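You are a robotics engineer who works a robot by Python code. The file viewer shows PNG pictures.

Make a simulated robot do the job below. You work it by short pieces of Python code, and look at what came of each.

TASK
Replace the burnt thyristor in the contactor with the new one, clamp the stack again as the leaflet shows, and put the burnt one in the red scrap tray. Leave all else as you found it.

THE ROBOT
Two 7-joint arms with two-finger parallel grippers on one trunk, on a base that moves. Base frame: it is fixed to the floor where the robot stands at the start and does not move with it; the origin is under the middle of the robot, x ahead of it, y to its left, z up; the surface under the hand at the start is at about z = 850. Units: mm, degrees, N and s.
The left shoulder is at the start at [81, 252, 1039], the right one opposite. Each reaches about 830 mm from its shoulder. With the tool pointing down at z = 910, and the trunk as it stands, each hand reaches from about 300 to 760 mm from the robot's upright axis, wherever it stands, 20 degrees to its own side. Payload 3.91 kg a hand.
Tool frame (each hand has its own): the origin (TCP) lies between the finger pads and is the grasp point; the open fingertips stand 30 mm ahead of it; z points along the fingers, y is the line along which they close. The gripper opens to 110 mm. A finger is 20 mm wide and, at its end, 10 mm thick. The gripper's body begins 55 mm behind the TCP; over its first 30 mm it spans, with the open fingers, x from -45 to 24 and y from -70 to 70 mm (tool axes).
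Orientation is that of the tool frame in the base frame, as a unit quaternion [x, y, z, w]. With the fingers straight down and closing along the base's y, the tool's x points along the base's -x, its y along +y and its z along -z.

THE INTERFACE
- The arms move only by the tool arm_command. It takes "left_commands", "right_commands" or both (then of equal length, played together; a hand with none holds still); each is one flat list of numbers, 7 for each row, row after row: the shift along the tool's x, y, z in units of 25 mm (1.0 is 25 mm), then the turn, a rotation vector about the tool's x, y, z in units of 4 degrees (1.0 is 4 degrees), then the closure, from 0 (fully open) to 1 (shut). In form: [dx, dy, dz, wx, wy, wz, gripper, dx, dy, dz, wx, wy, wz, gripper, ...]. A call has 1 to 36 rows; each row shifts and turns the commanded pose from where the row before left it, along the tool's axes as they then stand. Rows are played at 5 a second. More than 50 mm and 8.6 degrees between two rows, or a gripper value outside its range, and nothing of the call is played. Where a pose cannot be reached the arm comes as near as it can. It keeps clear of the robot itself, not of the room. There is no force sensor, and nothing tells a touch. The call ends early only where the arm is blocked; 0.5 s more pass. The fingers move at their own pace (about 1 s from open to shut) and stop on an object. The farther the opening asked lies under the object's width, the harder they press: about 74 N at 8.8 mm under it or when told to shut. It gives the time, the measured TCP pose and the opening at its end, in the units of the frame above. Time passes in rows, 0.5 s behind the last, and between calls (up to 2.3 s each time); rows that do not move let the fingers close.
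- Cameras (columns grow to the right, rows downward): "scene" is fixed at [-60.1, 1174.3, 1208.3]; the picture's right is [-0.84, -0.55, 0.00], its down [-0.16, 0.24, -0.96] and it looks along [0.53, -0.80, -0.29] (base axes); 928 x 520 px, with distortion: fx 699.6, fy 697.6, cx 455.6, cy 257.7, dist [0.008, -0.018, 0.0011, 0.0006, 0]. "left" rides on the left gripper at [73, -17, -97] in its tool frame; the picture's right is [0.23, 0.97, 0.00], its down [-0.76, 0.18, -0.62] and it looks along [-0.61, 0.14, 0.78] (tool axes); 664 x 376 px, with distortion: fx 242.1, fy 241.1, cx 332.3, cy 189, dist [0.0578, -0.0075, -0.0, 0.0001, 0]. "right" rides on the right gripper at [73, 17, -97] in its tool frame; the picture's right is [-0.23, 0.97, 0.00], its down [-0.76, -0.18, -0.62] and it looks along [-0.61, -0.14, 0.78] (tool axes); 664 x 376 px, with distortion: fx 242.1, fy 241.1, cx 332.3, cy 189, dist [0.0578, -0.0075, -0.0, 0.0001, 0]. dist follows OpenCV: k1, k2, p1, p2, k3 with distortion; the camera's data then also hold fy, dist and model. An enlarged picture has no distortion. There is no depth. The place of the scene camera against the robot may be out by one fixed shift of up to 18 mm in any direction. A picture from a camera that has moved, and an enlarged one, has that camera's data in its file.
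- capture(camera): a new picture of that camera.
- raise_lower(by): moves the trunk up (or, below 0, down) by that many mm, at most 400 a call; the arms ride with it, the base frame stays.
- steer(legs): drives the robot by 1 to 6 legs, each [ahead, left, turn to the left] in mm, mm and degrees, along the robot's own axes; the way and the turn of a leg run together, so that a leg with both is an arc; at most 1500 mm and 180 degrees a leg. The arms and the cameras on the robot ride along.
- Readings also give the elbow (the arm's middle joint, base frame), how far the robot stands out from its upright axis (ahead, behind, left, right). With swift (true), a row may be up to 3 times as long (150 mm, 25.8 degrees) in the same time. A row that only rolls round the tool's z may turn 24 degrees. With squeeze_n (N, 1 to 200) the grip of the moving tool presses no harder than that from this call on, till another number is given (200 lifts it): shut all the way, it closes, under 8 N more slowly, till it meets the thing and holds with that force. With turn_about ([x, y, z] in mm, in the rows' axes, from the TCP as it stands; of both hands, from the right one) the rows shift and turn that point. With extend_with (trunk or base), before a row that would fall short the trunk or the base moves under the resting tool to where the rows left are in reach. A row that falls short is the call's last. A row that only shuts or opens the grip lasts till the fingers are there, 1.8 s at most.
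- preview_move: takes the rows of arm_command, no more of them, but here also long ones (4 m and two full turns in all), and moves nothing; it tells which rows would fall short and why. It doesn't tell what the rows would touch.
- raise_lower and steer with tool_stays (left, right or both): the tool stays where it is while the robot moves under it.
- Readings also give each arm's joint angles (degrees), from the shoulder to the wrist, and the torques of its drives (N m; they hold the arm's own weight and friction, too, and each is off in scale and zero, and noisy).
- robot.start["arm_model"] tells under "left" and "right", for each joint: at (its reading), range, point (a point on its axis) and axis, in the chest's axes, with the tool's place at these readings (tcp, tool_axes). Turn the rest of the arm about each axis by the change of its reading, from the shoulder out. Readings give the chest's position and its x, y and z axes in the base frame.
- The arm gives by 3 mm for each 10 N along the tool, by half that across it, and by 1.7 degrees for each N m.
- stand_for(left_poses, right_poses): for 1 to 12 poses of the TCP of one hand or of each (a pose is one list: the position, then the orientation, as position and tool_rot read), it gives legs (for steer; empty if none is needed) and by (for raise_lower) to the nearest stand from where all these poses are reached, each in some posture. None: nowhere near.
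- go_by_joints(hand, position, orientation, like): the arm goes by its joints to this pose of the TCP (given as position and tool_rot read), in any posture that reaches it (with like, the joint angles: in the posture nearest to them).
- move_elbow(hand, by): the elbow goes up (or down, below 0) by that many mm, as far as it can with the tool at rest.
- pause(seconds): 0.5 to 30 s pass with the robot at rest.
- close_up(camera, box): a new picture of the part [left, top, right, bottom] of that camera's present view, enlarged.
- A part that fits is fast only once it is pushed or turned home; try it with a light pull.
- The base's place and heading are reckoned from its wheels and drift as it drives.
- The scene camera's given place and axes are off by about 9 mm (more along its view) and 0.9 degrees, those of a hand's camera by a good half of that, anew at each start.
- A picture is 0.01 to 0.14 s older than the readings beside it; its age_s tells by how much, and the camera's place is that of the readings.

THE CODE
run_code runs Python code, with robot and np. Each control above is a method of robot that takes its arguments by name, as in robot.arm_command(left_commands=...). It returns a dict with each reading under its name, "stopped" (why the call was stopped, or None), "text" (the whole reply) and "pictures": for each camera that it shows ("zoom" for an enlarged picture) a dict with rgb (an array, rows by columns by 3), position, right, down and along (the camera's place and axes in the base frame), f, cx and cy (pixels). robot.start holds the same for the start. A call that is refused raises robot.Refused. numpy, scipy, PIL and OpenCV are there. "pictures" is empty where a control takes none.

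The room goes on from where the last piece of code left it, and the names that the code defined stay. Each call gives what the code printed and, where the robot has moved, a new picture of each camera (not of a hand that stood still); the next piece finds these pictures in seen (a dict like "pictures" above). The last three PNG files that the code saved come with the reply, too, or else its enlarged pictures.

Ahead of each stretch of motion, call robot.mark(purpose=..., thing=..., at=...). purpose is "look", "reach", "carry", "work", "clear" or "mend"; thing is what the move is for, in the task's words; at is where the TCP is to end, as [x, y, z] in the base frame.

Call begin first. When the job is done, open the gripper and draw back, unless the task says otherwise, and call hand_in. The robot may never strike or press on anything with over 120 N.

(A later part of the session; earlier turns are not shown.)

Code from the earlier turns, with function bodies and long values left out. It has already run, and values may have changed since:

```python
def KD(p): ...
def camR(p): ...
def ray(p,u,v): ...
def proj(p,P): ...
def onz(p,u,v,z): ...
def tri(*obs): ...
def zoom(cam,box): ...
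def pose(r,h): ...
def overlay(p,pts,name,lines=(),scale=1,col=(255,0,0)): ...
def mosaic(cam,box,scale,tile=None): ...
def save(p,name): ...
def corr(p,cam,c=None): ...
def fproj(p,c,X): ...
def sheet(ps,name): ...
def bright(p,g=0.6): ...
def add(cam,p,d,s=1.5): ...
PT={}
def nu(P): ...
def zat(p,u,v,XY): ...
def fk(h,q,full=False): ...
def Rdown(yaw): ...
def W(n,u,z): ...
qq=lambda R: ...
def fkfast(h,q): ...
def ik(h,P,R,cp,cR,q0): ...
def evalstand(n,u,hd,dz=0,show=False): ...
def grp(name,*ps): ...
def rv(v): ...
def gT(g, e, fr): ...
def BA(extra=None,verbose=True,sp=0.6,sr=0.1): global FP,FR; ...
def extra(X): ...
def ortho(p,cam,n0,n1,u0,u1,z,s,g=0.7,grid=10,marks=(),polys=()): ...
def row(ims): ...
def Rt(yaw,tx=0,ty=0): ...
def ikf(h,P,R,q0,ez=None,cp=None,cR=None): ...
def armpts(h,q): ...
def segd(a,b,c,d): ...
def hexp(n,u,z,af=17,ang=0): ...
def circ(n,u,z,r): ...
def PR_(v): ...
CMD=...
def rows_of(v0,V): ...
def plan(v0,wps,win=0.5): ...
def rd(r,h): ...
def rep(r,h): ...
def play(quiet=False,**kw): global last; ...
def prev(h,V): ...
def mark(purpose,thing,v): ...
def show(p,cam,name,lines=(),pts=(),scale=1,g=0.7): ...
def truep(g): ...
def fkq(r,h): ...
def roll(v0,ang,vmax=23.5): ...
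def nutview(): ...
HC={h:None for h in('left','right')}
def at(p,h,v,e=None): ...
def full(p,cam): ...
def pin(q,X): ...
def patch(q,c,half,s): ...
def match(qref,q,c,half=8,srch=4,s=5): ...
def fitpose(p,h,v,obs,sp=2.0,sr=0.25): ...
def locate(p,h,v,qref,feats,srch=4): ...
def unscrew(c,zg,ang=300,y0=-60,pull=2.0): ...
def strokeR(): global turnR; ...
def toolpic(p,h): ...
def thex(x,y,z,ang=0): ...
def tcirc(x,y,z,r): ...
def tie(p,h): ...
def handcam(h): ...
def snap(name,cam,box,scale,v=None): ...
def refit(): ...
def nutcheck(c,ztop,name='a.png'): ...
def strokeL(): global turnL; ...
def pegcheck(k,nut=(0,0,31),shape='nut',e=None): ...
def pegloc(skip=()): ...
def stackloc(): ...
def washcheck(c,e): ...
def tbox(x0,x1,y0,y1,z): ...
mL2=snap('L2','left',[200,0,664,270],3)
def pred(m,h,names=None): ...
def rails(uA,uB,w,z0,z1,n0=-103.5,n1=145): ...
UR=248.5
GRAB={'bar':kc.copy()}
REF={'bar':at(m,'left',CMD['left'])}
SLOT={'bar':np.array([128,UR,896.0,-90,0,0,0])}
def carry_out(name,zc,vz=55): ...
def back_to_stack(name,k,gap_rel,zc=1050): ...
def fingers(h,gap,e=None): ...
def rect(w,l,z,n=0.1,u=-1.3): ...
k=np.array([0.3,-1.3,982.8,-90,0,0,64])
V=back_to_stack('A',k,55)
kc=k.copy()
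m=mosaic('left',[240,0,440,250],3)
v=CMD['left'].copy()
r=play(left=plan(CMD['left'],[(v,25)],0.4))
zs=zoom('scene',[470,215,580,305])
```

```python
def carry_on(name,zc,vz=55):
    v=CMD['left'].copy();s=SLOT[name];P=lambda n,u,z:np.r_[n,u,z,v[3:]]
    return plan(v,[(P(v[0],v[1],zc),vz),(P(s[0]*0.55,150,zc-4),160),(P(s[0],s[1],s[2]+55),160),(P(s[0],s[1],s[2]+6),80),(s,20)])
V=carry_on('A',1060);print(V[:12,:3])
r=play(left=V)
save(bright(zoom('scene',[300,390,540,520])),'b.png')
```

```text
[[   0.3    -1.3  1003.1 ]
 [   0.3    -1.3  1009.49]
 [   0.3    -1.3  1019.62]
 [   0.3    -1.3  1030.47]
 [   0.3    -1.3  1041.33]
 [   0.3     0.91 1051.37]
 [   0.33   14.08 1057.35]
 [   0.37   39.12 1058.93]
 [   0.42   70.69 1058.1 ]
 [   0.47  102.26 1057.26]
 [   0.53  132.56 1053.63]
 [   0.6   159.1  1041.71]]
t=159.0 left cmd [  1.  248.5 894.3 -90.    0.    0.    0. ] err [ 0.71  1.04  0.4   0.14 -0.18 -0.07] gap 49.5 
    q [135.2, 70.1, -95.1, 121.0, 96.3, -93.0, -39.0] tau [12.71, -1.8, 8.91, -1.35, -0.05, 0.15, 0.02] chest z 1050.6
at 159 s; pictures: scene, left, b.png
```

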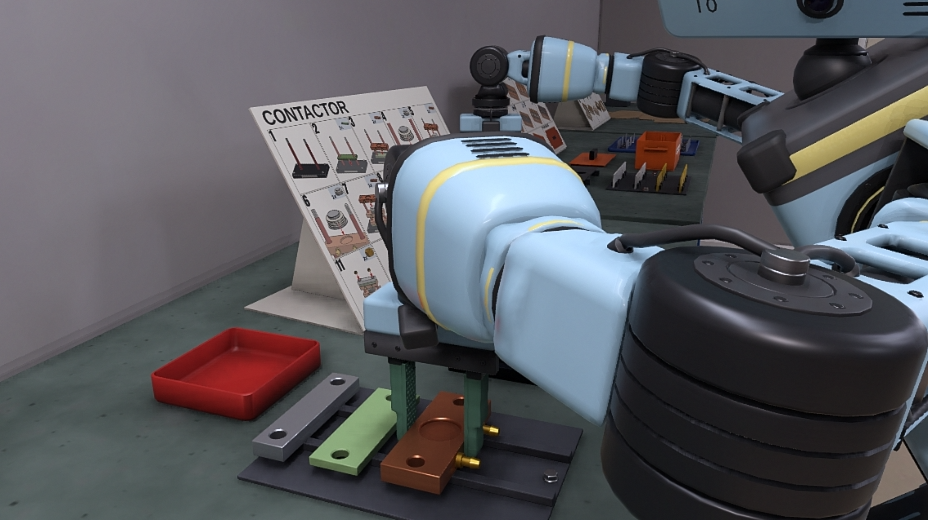

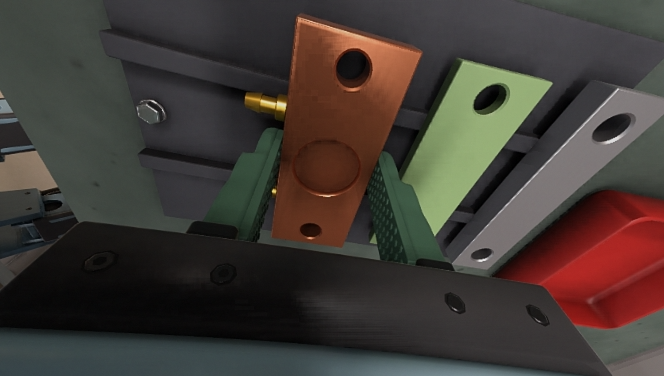

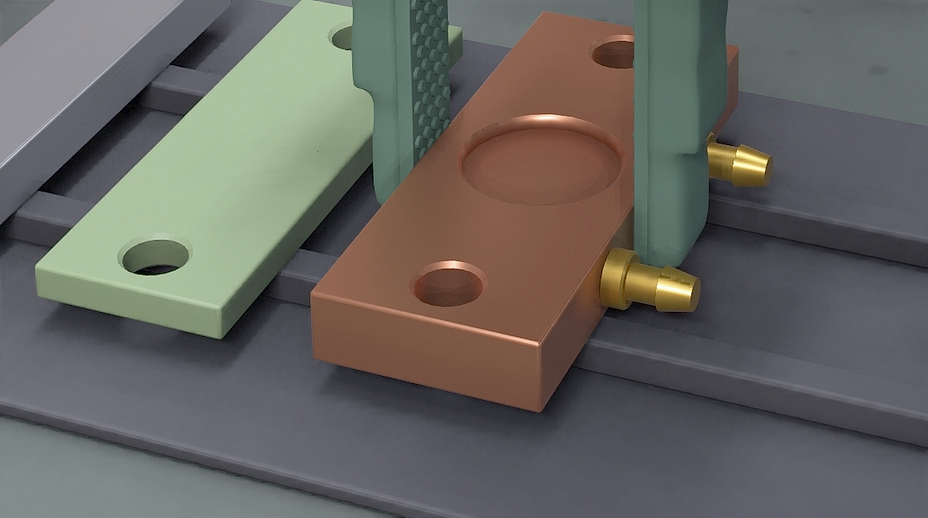

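```python
mark('clear','top heat sink',CMD['left'][:3]+np.array([0,0,35]))
k=np.array([0.6,-1.3,964.5,-90,0,0,64])
V=back_to_stack('good',k,62)
r=play(left=V)
def thy(n,u,zb):  # zb: top of the heat sink below
    return [circ(n,u,zb+3,27),circ(n,u,zb+18.5,24.2),circ(n,u,zb+26,16.5)]
zs=zoom('scene',[470,225,580,315]);show(zs,'scene','b.png',fingers('left',65.8)+thy(0.1,-1.3,928.4)+[rect(50,124,928.4)],scale=1.5)
m=mosaic('left',[230,0,450,250],3);show(at(m,'left',CMD['left']),'left','a.png',thy(0.1,-1.3,928.4)+[rect(50,124,928.4),circ(0.04,48.85,1003.3,3.8)],scale=1.3)
```

```text
t=163.8 left cmd [  0.6  -1.3 964.5 -90.    0.    0.   64. ] err [ 0.05 -0.56 -0.5   0.11  0.23 -0.07] gap 63.4 
    q [144.3, 28.8, -92.7, 111.4, 109.7, -90.3, -7.8] tau [14.62, 0.27, 7.49, -2.9, 0.09, -0.01, -0.05] chest z 1047.3
at 164 s; pictures: scene, left, b.png, a.png
```

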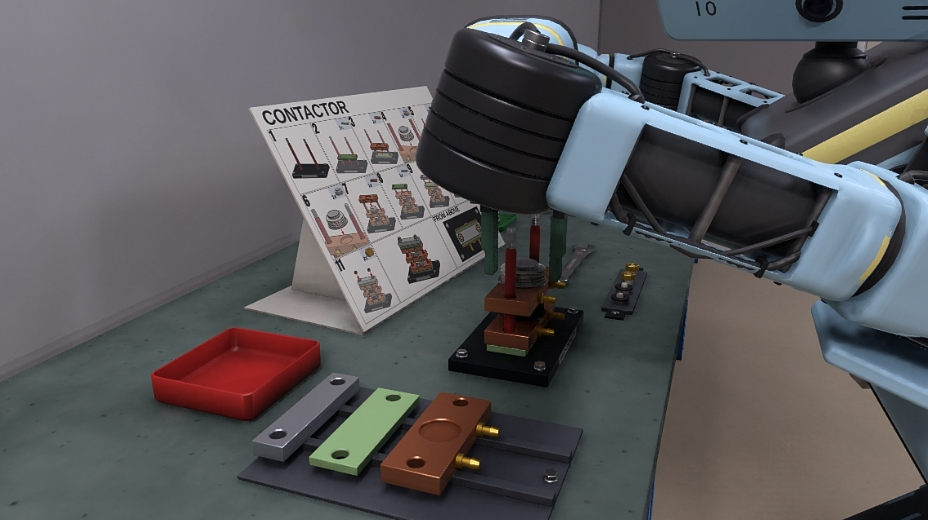

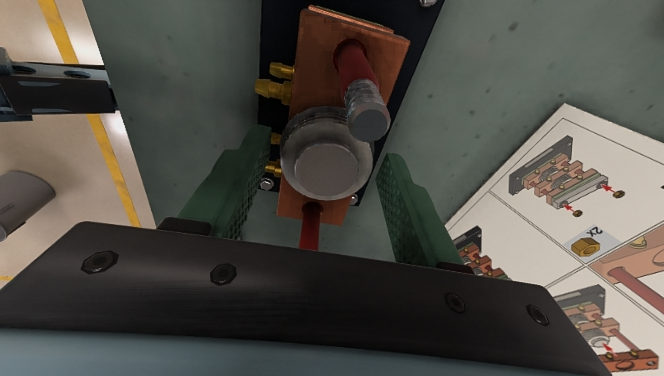

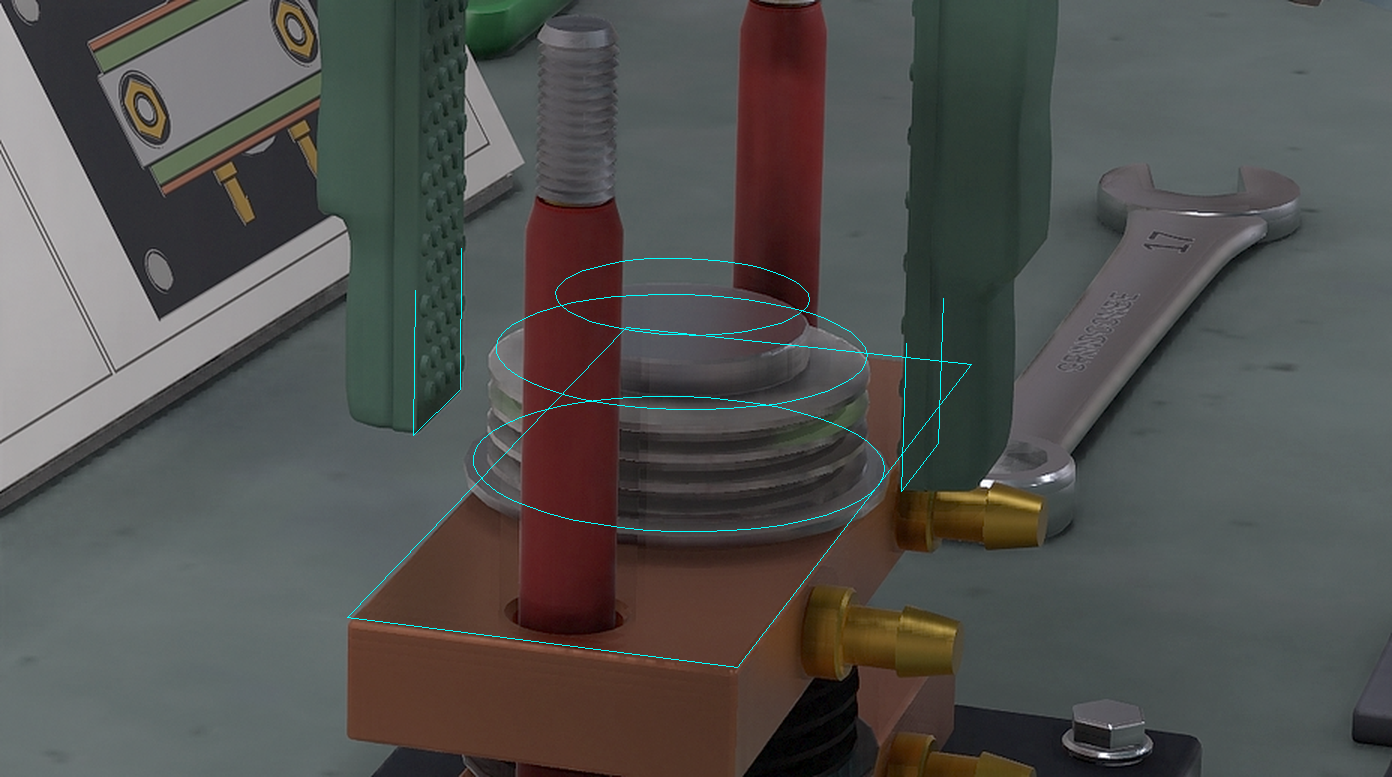

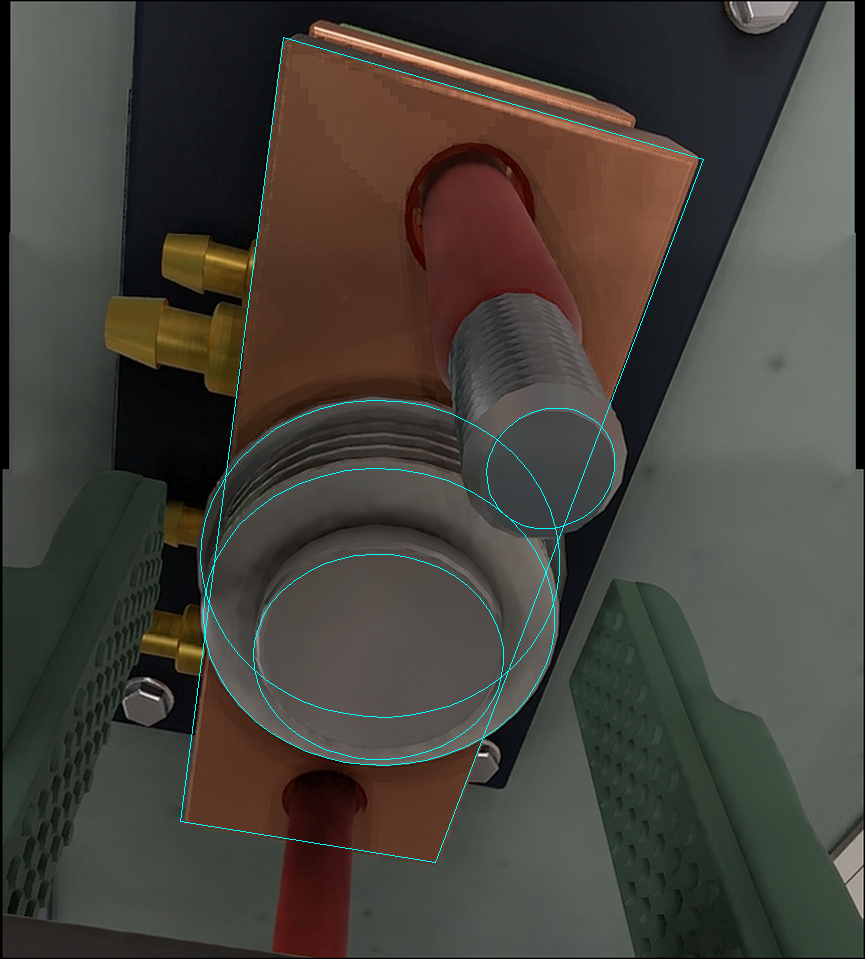

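```python
k=CMD['left'].copy();k[0]=0.7;k[2]=963.2;k[6]=60;kc=k.copy();kc[6]=0
r=play(left=[k,kc],squeeze_n=50);GRAB['good']=kc.copy()
m=mosaic('left',[230,0,450,250],3);REF['good']=at(m,'left',CMD['left'])
if not 46<r['left_finger_gap']<52: raise RuntimeError('grip')
s=SLOT['good']=np.array([115,120,887.8,-90,0,0,0]);mark('carry','good thyristor',s)
P=lambda n,u,z:np.r_[n,u,z,kc[3:]]
V=plan(kc,[(P(0.7,-1.3,968),20),(P(0.7,-1.3,985),50),(P(85,10,985),130),(P(115,120,950),140),(P(115,120,894),90),(s,20)]);print(V[:,:3])
r=play(left=V)
save(bright(zoom('scene',[300,270,480,400])),'b.png')
```

```text
t=165.1 left cmd [  0.7  -1.3 963.2 -90.    0.    0.    0. ] err [ 1.12  0.62 -0.5   0.03  0.32 -0.07] gap 49.1 
    q [144.2, 28.8, -92.7, 111.2, 109.6, -90.3, -7.9] tau [14.53, 0.18, 6.92, -2.67, -0.27, 0.03, 0.08] chest z 1047.3
[[  0.7   -1.3  964.02]
 [  0.7   -1.3  967.06]
 [  0.74  -1.29 973.59]
 [  6.33  -0.55 980.41]
 [ 21.3    1.46 984.37]
 [ 44.87   4.62 985.  ]
 [ 68.14  10.28 984.16]
 [ 84.82  23.82 980.43]
 [ 94.68  45.5  973.7 ]
 [101.57  70.74 965.67]
 [108.25  95.26 957.37]
 [112.85 112.12 946.17]
 [114.89 119.6  931.41]
 [115.   120.   914.07]
 [115.   120.   900.08]
 [115.   120.   891.48]
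 [115.   120.   888.62]
 [115.   120.   887.8 ]]
t=168.8 left cmd [115.  120.  887.8 -90.    0.    0.    0. ] err [-0.72 -0.5   1.5   0.16 -0.02 -0.16] gap 49.1 
    q [134.4, 39.8, -98.6, 95.8, 97.9, -87.6, -34.7] tau [17.13, -0.96, 8.12, -1.42, -0.08, 0.07, 0.01] chest z 1050.7
at 169 s; pictures: scene, left, b.png
```

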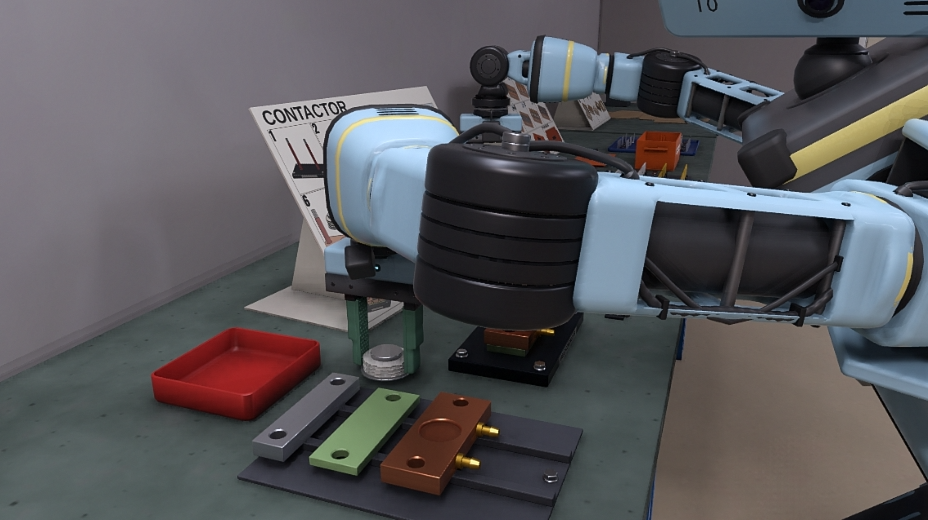

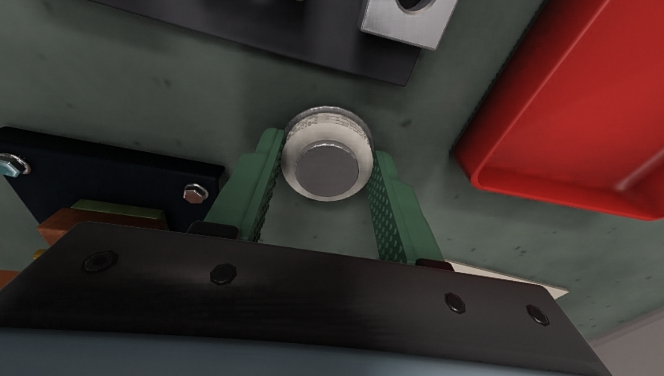

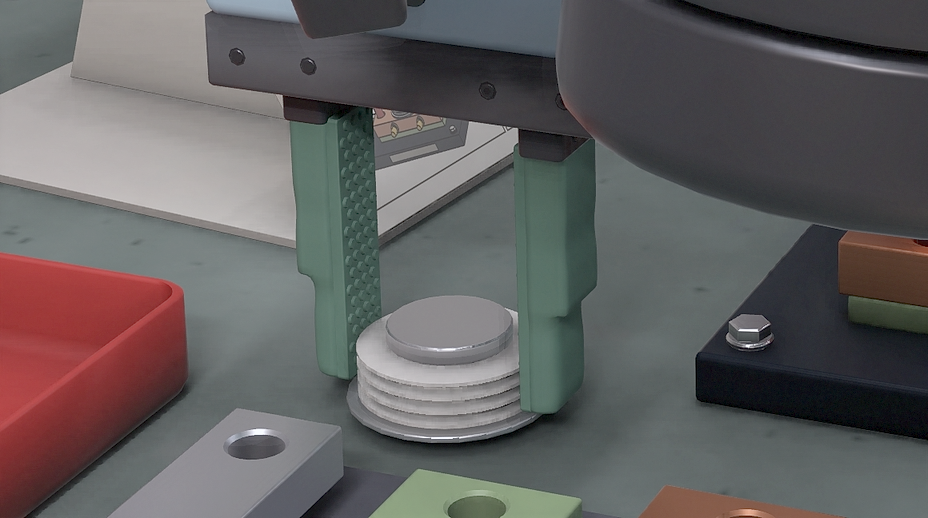

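```python
v=CMD['left'].copy();v[6]=63;mark('clear','good thyristor',v[:3]+np.array([0,0,40]))
play(left=[v],quiet=True,squeeze_n=200)
k=np.array([0.5,1.7,947.3,-90,0,0,64]);mark('reach','middle heat sink',k)
P=lambda n,u,z:np.r_[n,u,z,k[3:]]
V=plan(v,[(P(115,120,935),100),(P(110,100,985),150),(P(90,5,985),170),(P(0.5,1.7,982),140),(P(0.5,1.7,957),70),(k,30)]);print(V[:,:3])
kc=k.copy();kc[6]=0
r=play(left=np.vstack([V,kc]));GRAB['B']=kc.copy()
m=mosaic('left',[230,0,450,250],3);REF['B']=at(m,'left',CMD['left']);save(bright(m),'a.png')
zs=zoom('scene',[460,245,590,345]);save(bright(zs),'b.png')
```

```text
[[115.   120.   891.69]
 [115.   120.   902.41]
 [114.84 119.37 920.14]
 [113.82 115.27 941.96]
 [111.52 105.65 964.25]
 [107.2   86.26 979.34]
 [101.41  59.21 984.97]
 [ 93.19  30.13 984.93]
 [ 78.19  11.43 984.56]
 [ 55.99   3.8  983.86]
 [ 29.91   2.78 982.79]
 [ 10.96   2.09 978.36]
 [  1.58   1.74 969.69]
 [  0.5    1.7  959.41]
 [  0.5    1.7  951.86]
 [  0.5    1.7  948.47]
 [  0.5    1.7  947.3 ]]
t=174.0 left cmd [  0.5   1.7 947.3 -90.    0.    0.    0. ] err [ 0.01  0.06  2.2   0.16 -0.02 -0.16] gap 49.4 
    q [142.1, 29.4, -93.5, 112.9, 107.0, -89.1, -7.2] tau [13.9, 0.07, 6.93, -2.48, 0.01, 0.11, 0.07] chest z 1050.7
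at 174 s; pictures: scene, left, a.png, b.png
```

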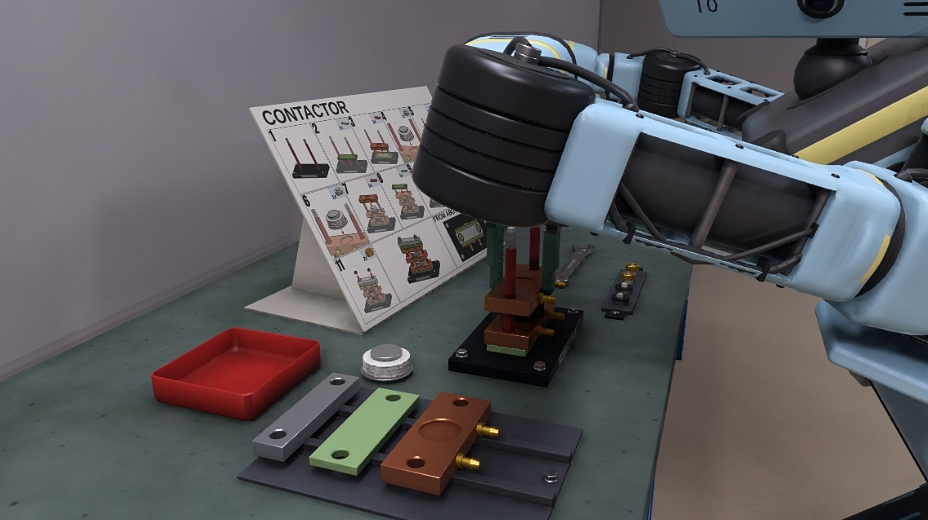

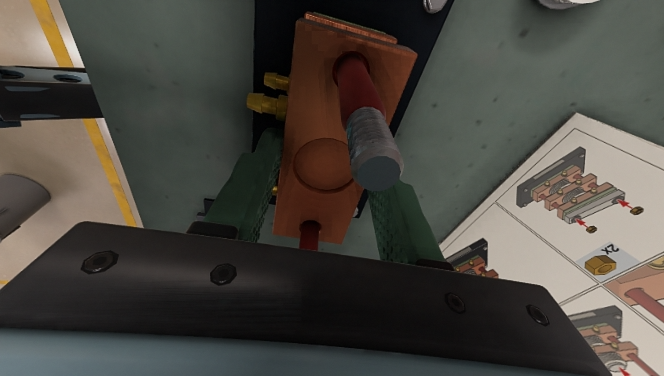

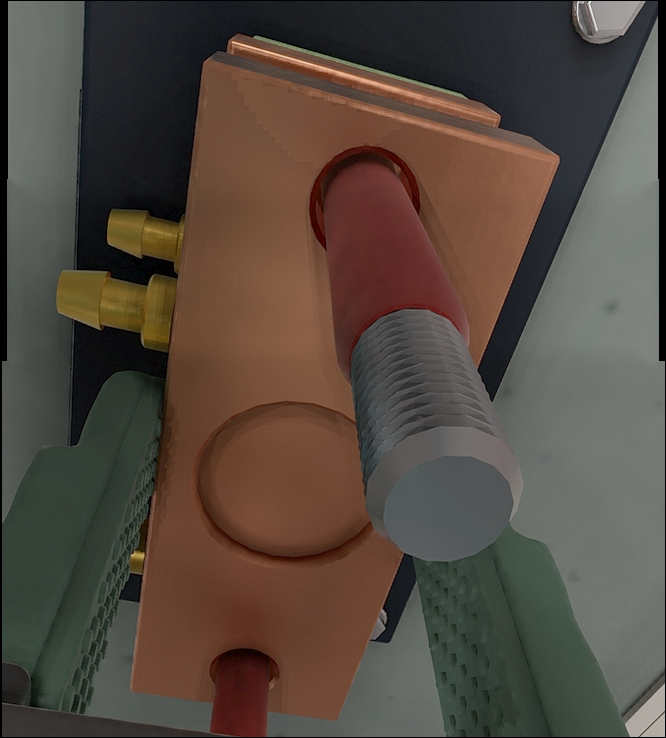

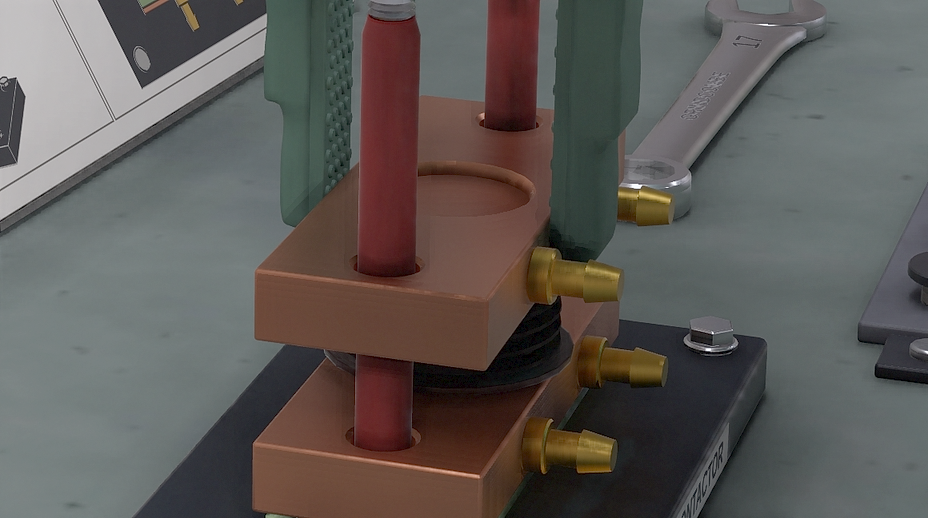

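```python
SLOT['B']=np.array([-78,UR+3,897.1,-90,0,0,0]);mark('carry','middle heat sink',SLOT['B'])
v=CMD['left'].copy();v[2]+=20
r=play(left=plan(CMD['left'],[(v,25)],0.4))
zs=zoom('scene',[460,245,590,345]);save(bright(zs),'b.png')
V=carry_on('B',1063);prev('left',V)
```

```text
t=175.5 left cmd [  0.5   1.7 967.3 -90.    0.    0.    0. ] err [ 1.46  0.15  0.6   0.16 -0.02 -0.16] gap 49.4 
    q [143.9, 29.1, -92.6, 111.6, 109.2, -90.5, -7.9] tau [16.78, 0.04, 9.21, -3.43, -0.02, 0.05, -0.04] chest z 1051.5
every row is in reach
at 176 s; pictures: scene, left, b.png
```

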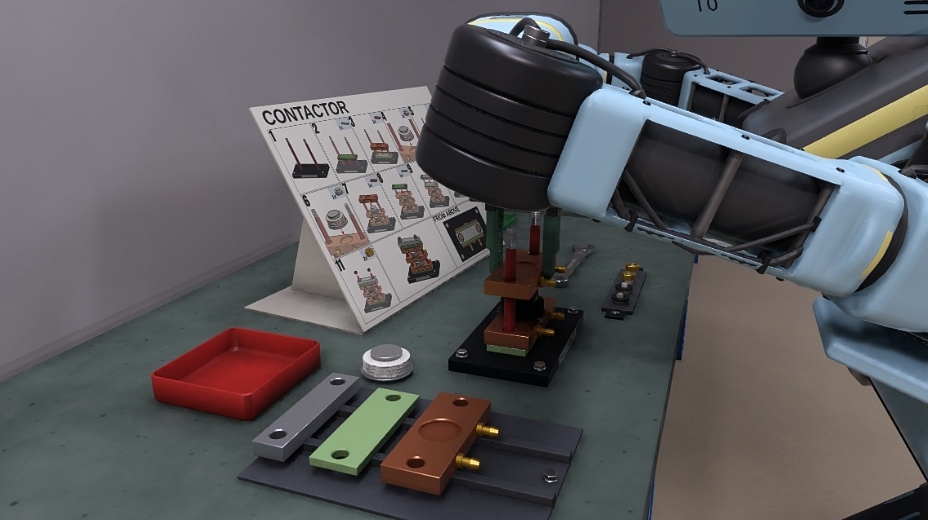

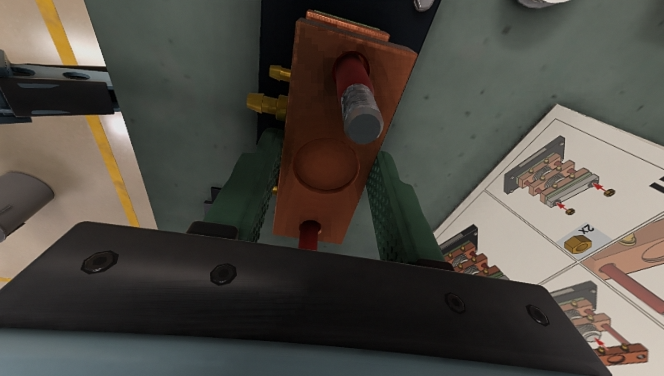

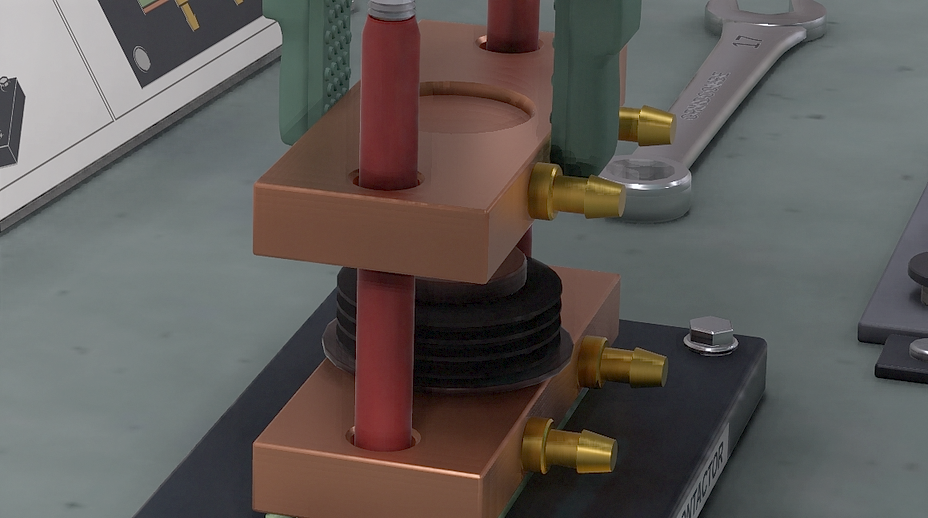

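```python
v=CMD['left'].copy();s=SLOT['B'];P=lambda n,u,z:np.r_[n,u,z,v[3:]]
V=plan(v,[(P(v[0],v[1],1063),60),(P(-5,145,1058),160),(P(-50,230,985),160),(P(s[0],s[1],s[2]+45),140),(P(s[0],s[1],s[2]+6),80),(s,20)]);print(V[:,:3])
r=play(left=V)
save(bright(zoom('scene',[380,390,620,520])),'b.png')
```

```text
[[   0.5     1.7   969.81]
 [   0.5     1.7   976.76]
 [   0.5     1.7   987.8 ]
 [   0.5     1.7   999.64]
 [   0.5     1.7  1011.47]
 [   0.5     1.7  1023.3 ]
 [   0.5     1.7  1035.14]
 [   0.5     1.7  1046.97]
 [   0.28    7.34 1056.49]
 [  -0.39   24.81 1061.16]
 [  -1.49   53.56 1061.19]
 [  -2.7    85.07 1060.09]
 [  -4.27  116.27 1058.38]
 [  -9.17  144.54 1051.  ]
 [ -18.03  169.31 1036.86]
 [ -29.68  191.62 1017.96]
 [ -41.59  213.05  998.73]
 [ -54.24  230.49  978.72]
 [ -66.8   242.9   958.23]
 [ -75.01  249.21  939.18]
 [ -78.    251.5   922.25]
 [ -78.    251.5   909.22]
 [ -78.    251.5   900.9 ]
 [ -78.    251.5   897.94]
 [ -78.    251.5   897.1 ]]
t=180.8 left cmd [-78.  251.5 897.1 -90.    0.    0.    0. ] err [ 0.32  1.88  2.6   0.16 -0.02 -0.16] gap 49.4 
    q [134.5, 80.6, -91.1, 136.4, 98.2, -95.4, -33.9] tau [8.28, -1.64, 7.43, -1.52, -0.1, 0.25, -0.06] chest z 1050.8
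at 181 s; pictures: scene, left, b.png
```

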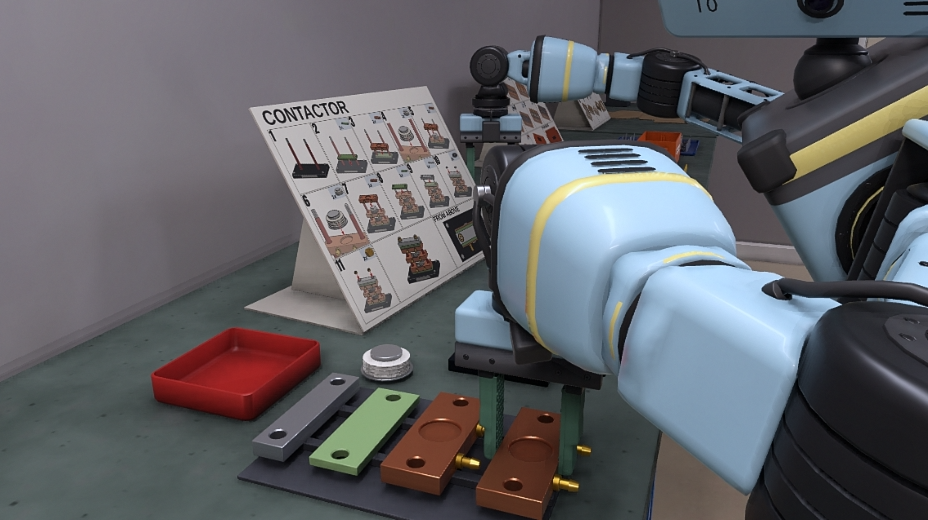

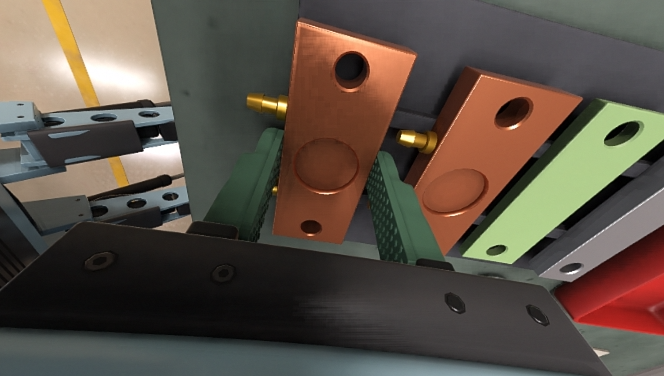

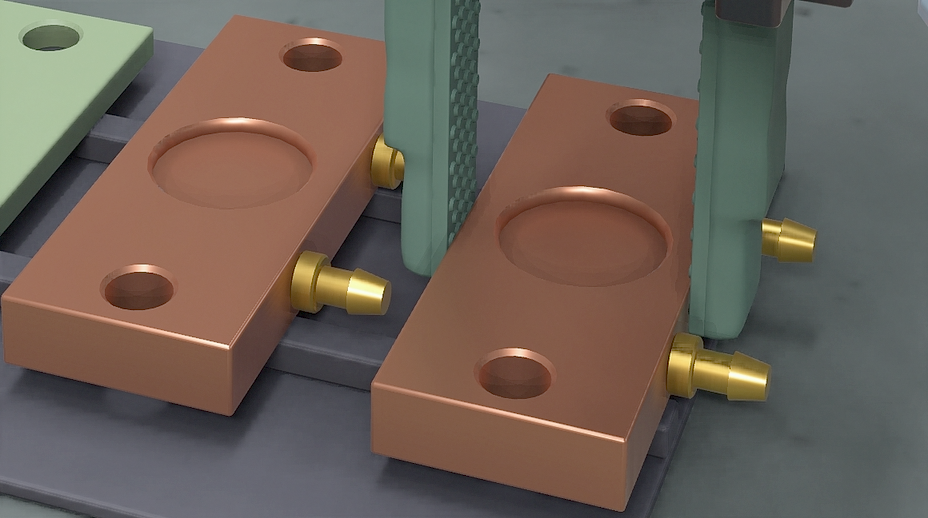

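```python
v=CMD['left'].copy();v[6]=62;mark('clear','middle heat sink',v[:3]+np.array([0,0,40]))
play(left=[v],quiet=True)
k=np.array([0.6,3.7,926,-90,0,0,64]);mark('reach','burnt thyristor',k)
P=lambda n,u,z:np.r_[n,u,z,k[3:]]
zc1=zoom('scene',[470,290,620,400]);v_c1=CMD['left'].copy()
V=plan(v,[(P(v[0],v[1],945),100),(P(-45,190,1010),180),(P(-5,110,1050),180),(P(0.6,3.7,1050),160),(P(0.6,3.7,955),110)]);print(V[:,:3])
r=play(left=V)
m=mosaic('left',[200,0,480,260],3);show(at(m,'left',CMD['left']),'left','a.png',[circ(0.1,-1.3,891.5,27.5),circ(0.1,-1.3,905.5,24.7),circ(0.1,-1.3,912.2,16.5),rect(50,124,889.4),circ(0.04,48.85,1003.3,3.8)],scale=1.2,g=0.5)
P_,R_=PR_(v_c1);t,Rc=HC['left']
overlay(bright(full(zc1,'scene')),[P_+R_@t],'b.png',lines=[P_+tbox(55,85,-30,0,z)@R_.T for z in(-80,-110)],scale=1.3)
```

```text
[[ -78.    251.5   901.35]
 [ -78.    251.5   913.14]
 [ -76.99  249.62  932.17]
 [ -71.56  239.5   954.05]
 [ -61.43  220.62  977.64]
 [ -48.62  196.37 1000.22]
 [ -34.96  169.79 1019.09]
 [ -20.68  141.   1034.3 ]
 [  -9.78  111.02 1044.72]
 [  -3.78   80.07 1049.6 ]
 [  -1.75   48.34 1050.  ]
 [  -0.34   21.58 1046.53]
 [   0.43    6.85 1034.79]
 [   0.6     3.7  1015.06]
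 [   0.6     3.7   993.17]
 [   0.6     3.7   972.64]
 [   0.6     3.7   959.67]
 [   0.6     3.7   955.  ]]
t=185.4 left cmd [  0.6   3.7 955.  -90.    0.    0.   64. ] err [-0.72 -0.58  0.8  -0.16  0.02 -0.07] gap 64.6 
    q [143.5, 29.7, -93.5, 112.7, 108.5, -89.2, -7.7] tau [13.81, -0.46, 7.31, -2.75, -0.01, 0.14, 0.01] chest z 1049.3
at 185 s; pictures: scene, left, a.png, b.png
```

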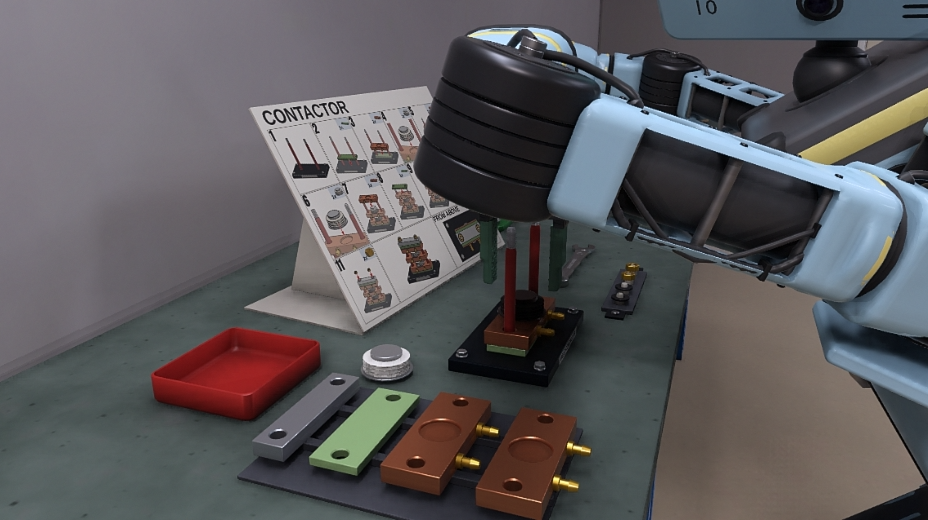

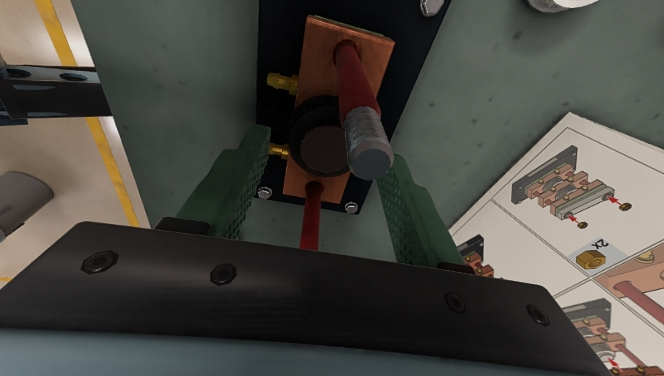

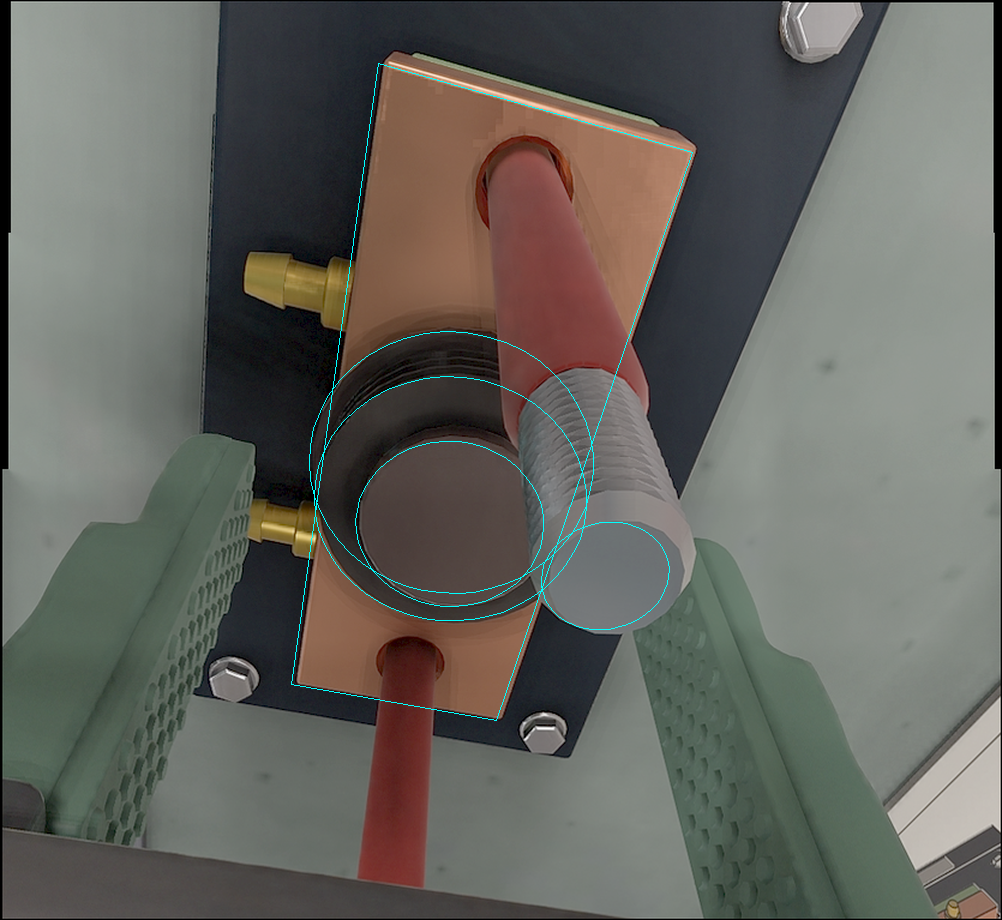

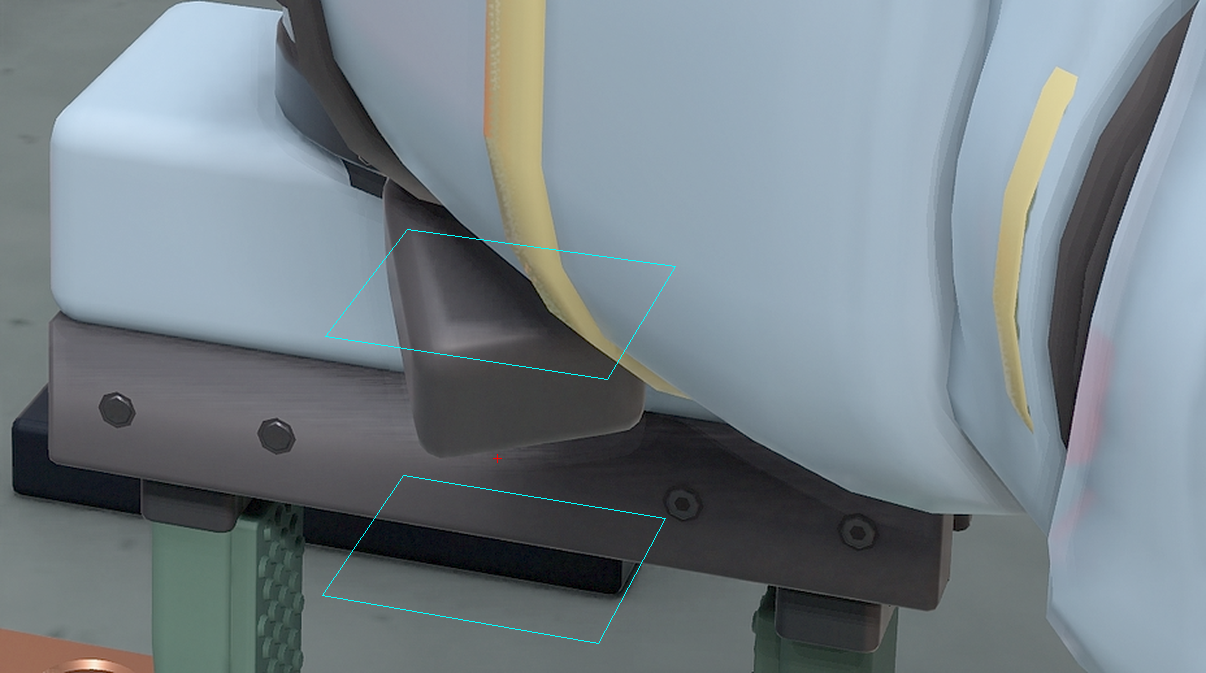

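```python
k=np.array([1.0,3.7,925.0,-90,0,0,62]);kc=k.copy();kc[6]=0
r=play(left=np.vstack([plan(CMD['left'],[(k,40)],0.4),kc]),squeeze_n=50);GRAB['burnt']=kc.copy()
zt=zoom('scene',[140,315,330,430]);ft=full(zt,'scene')
def trect(n0,n1,u0,u1,z):return [W(n0,u0,z),W(n1,u0,z),W(n1,u1,z),W(n0,u1,z),W(n0,u0,z)]
L=[trect(189,309,118,258,876),trect(189,309,118,258,850)]
sheet([show(zt,'scene',None,L),show(mL2,'left',None,L)],'a.png')
save(bright(zoom('scene',[460,245,590,345])),'b.png')
```

```text
t=187.8 left cmd [  1.    3.7 925.  -90.    0.    0.    0. ] err [-0.5  -0.1   1.1  -0.07  0.09 -0.07] gap 49.2 
    q [140.5, 29.9, -95.1, 114.1, 104.8, -87.1, -6.8] tau [14.17, -0.61, 6.89, -2.86, -0.06, -0.04, 0.03] chest z 1049.3
at 188 s; pictures: scene, left, a.png, b.png
```

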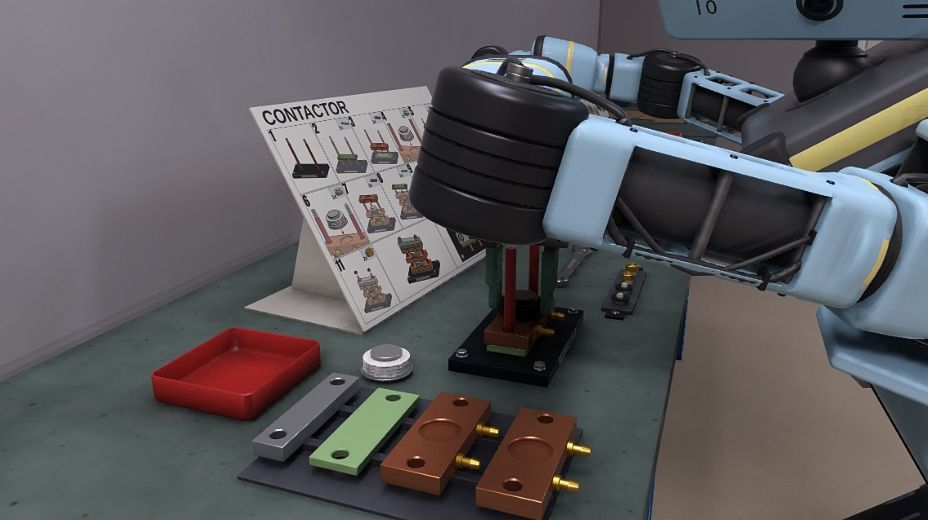

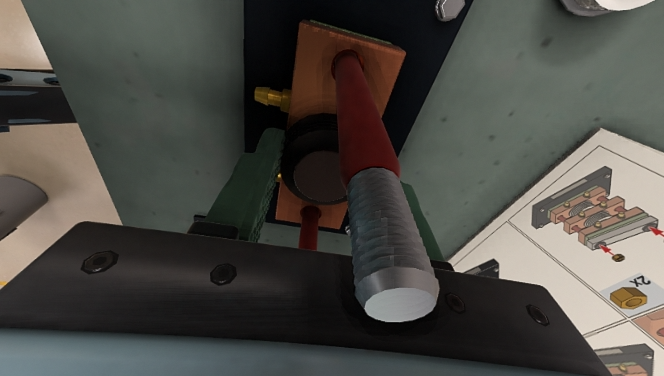

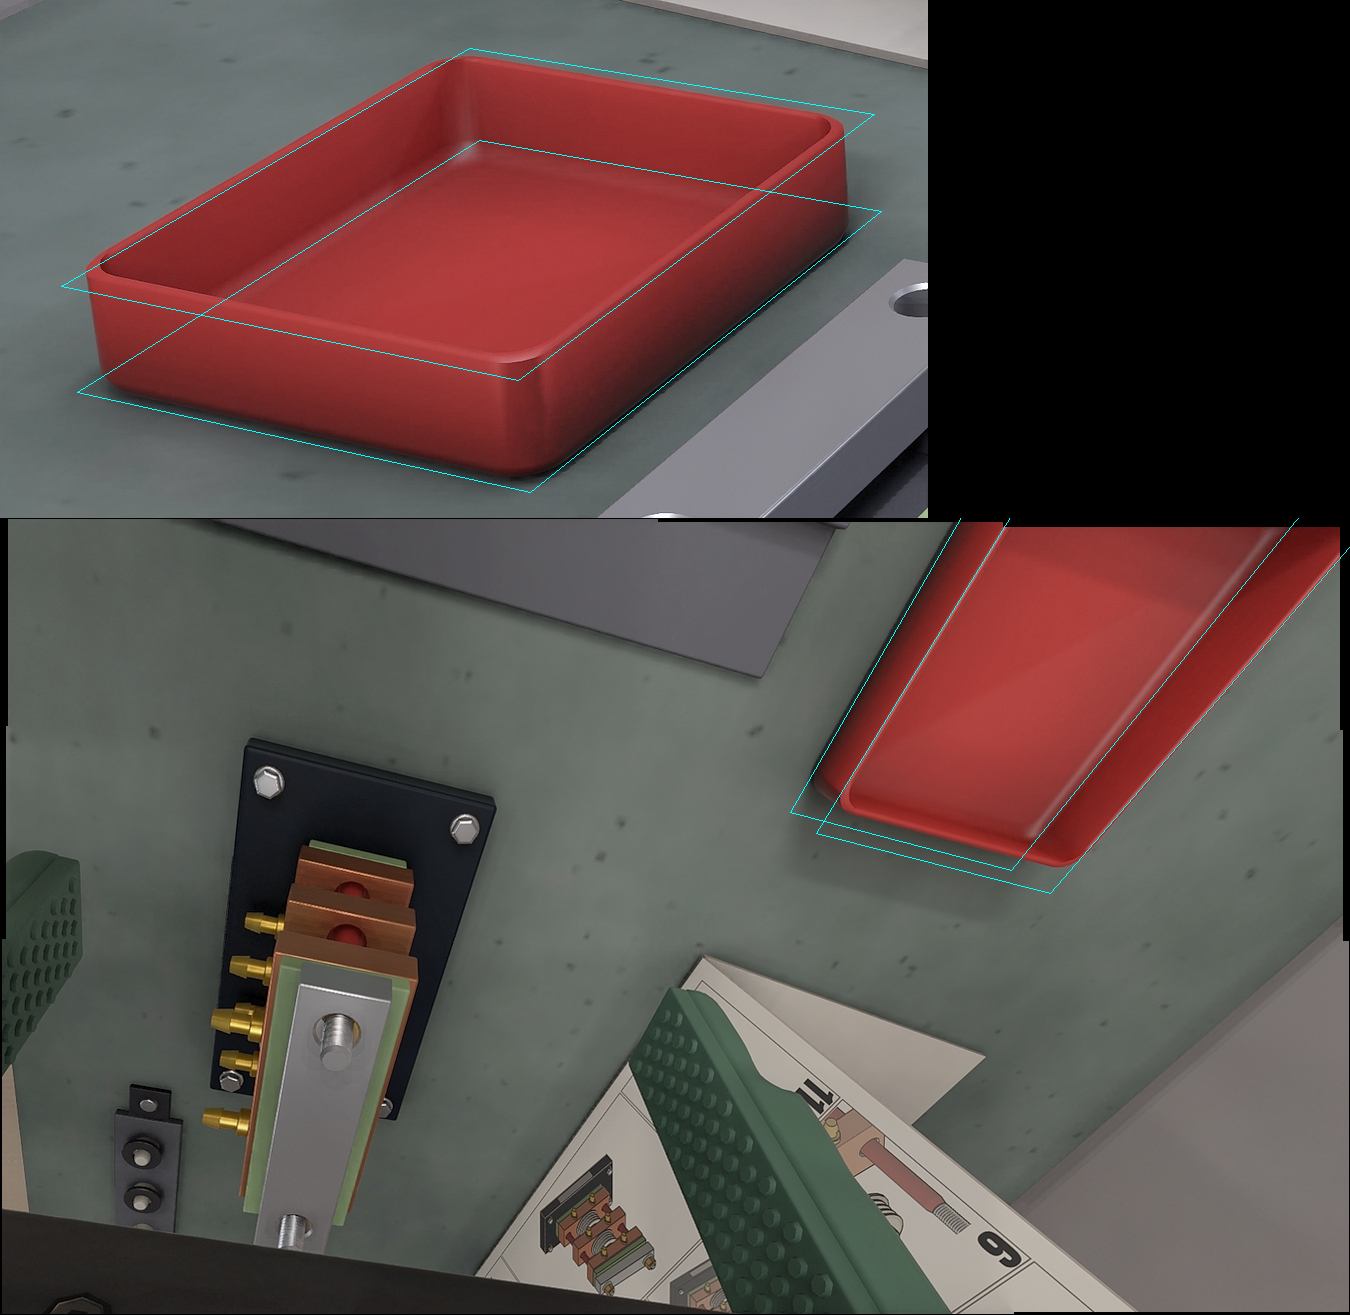

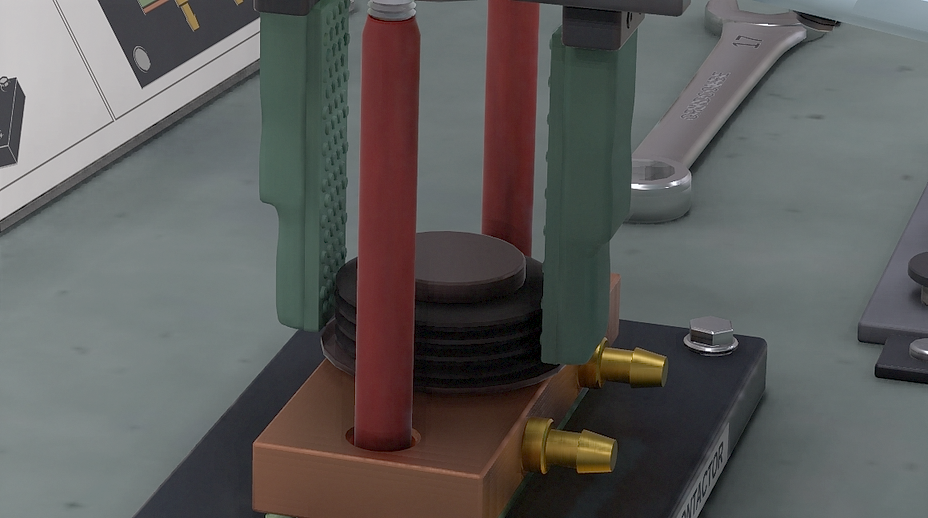

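```python
s=np.array([248,195,891.6,-90,0,0,0]);mark('carry','burnt thyristor',s)
P=lambda n,u,z:np.r_[n,u,z,kc[3:]]
V=plan(kc,[(P(1,3.7,930),20),(P(1,3.7,990),70),(P(95,15,990),150),(P(248,195,955),170),(P(248,195,898),90),(s,20)]);print(V[:,:3])
r=play(left=V)
save(bright(zoom('scene',[140,290,330,430])),'b.png')
print(nu(np.array(r['right_position'])),CMD['right'])
mNew=snap('R7','right',[200,20,460,260],3)
c=nu(PT['newtop']);print(c)
show(at(mNew,'right',CMD['right']),'right','a.png',[circ(c[0],c[1],c[2],16.5),circ(c[0],c[1],c[2]-6.7,24.7),circ(c[0],c[1],c[2]-20.7,27.5)],pts=[PT['newtop']],scale=1.3)
```

```text
[[  1.     3.7  925.86]
 [  1.     3.7  929.48]
 [  1.     3.7  938.23]
 [  1.     3.7  950.96]
 [  1.     3.7  964.95]
 [  2.54   3.89 978.21]
 [ 14.13   5.28 986.75]
 [ 37.04   8.03 989.97]
 [ 66.55  12.16 989.87]
 [ 93.68  22.98 988.24]
 [117.77  42.19 984.7 ]
 [139.64  67.51 979.79]
 [161.4   93.12 974.81]
 [183.17 118.73 969.83]
 [204.93 144.33 964.85]
 [226.24 169.4  959.6 ]
 [241.09 186.87 950.49]
 [247.65 194.59 936.42]
 [248.   195.   918.71]
 [248.   195.   904.27]
 [248.   195.   895.4 ]
 [248.   195.   892.46]
 [248.   195.   891.6 ]]
t=192.6 left cmd [248.  195.  891.6 -90.    0.    0.    0. ] err [ 0.19  0.21  2.3  -0.07  0.09 -0.07] gap 49.2 
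    q [131.0, 26.5, -98.3, 49.7, 98.4, -90.6, -67.2] tau [19.23, -0.79, 5.7, -2.01, -0.02, 0.11, -0.06] chest z 1051.0
[ 205.97 -509.68  956.2 ] [ 208. -508.  955.  110.    0.    0.   58.]
[ 216.29 -511.05  879.  ]
at 193 s; pictures: scene, left, b.png, a.png
```

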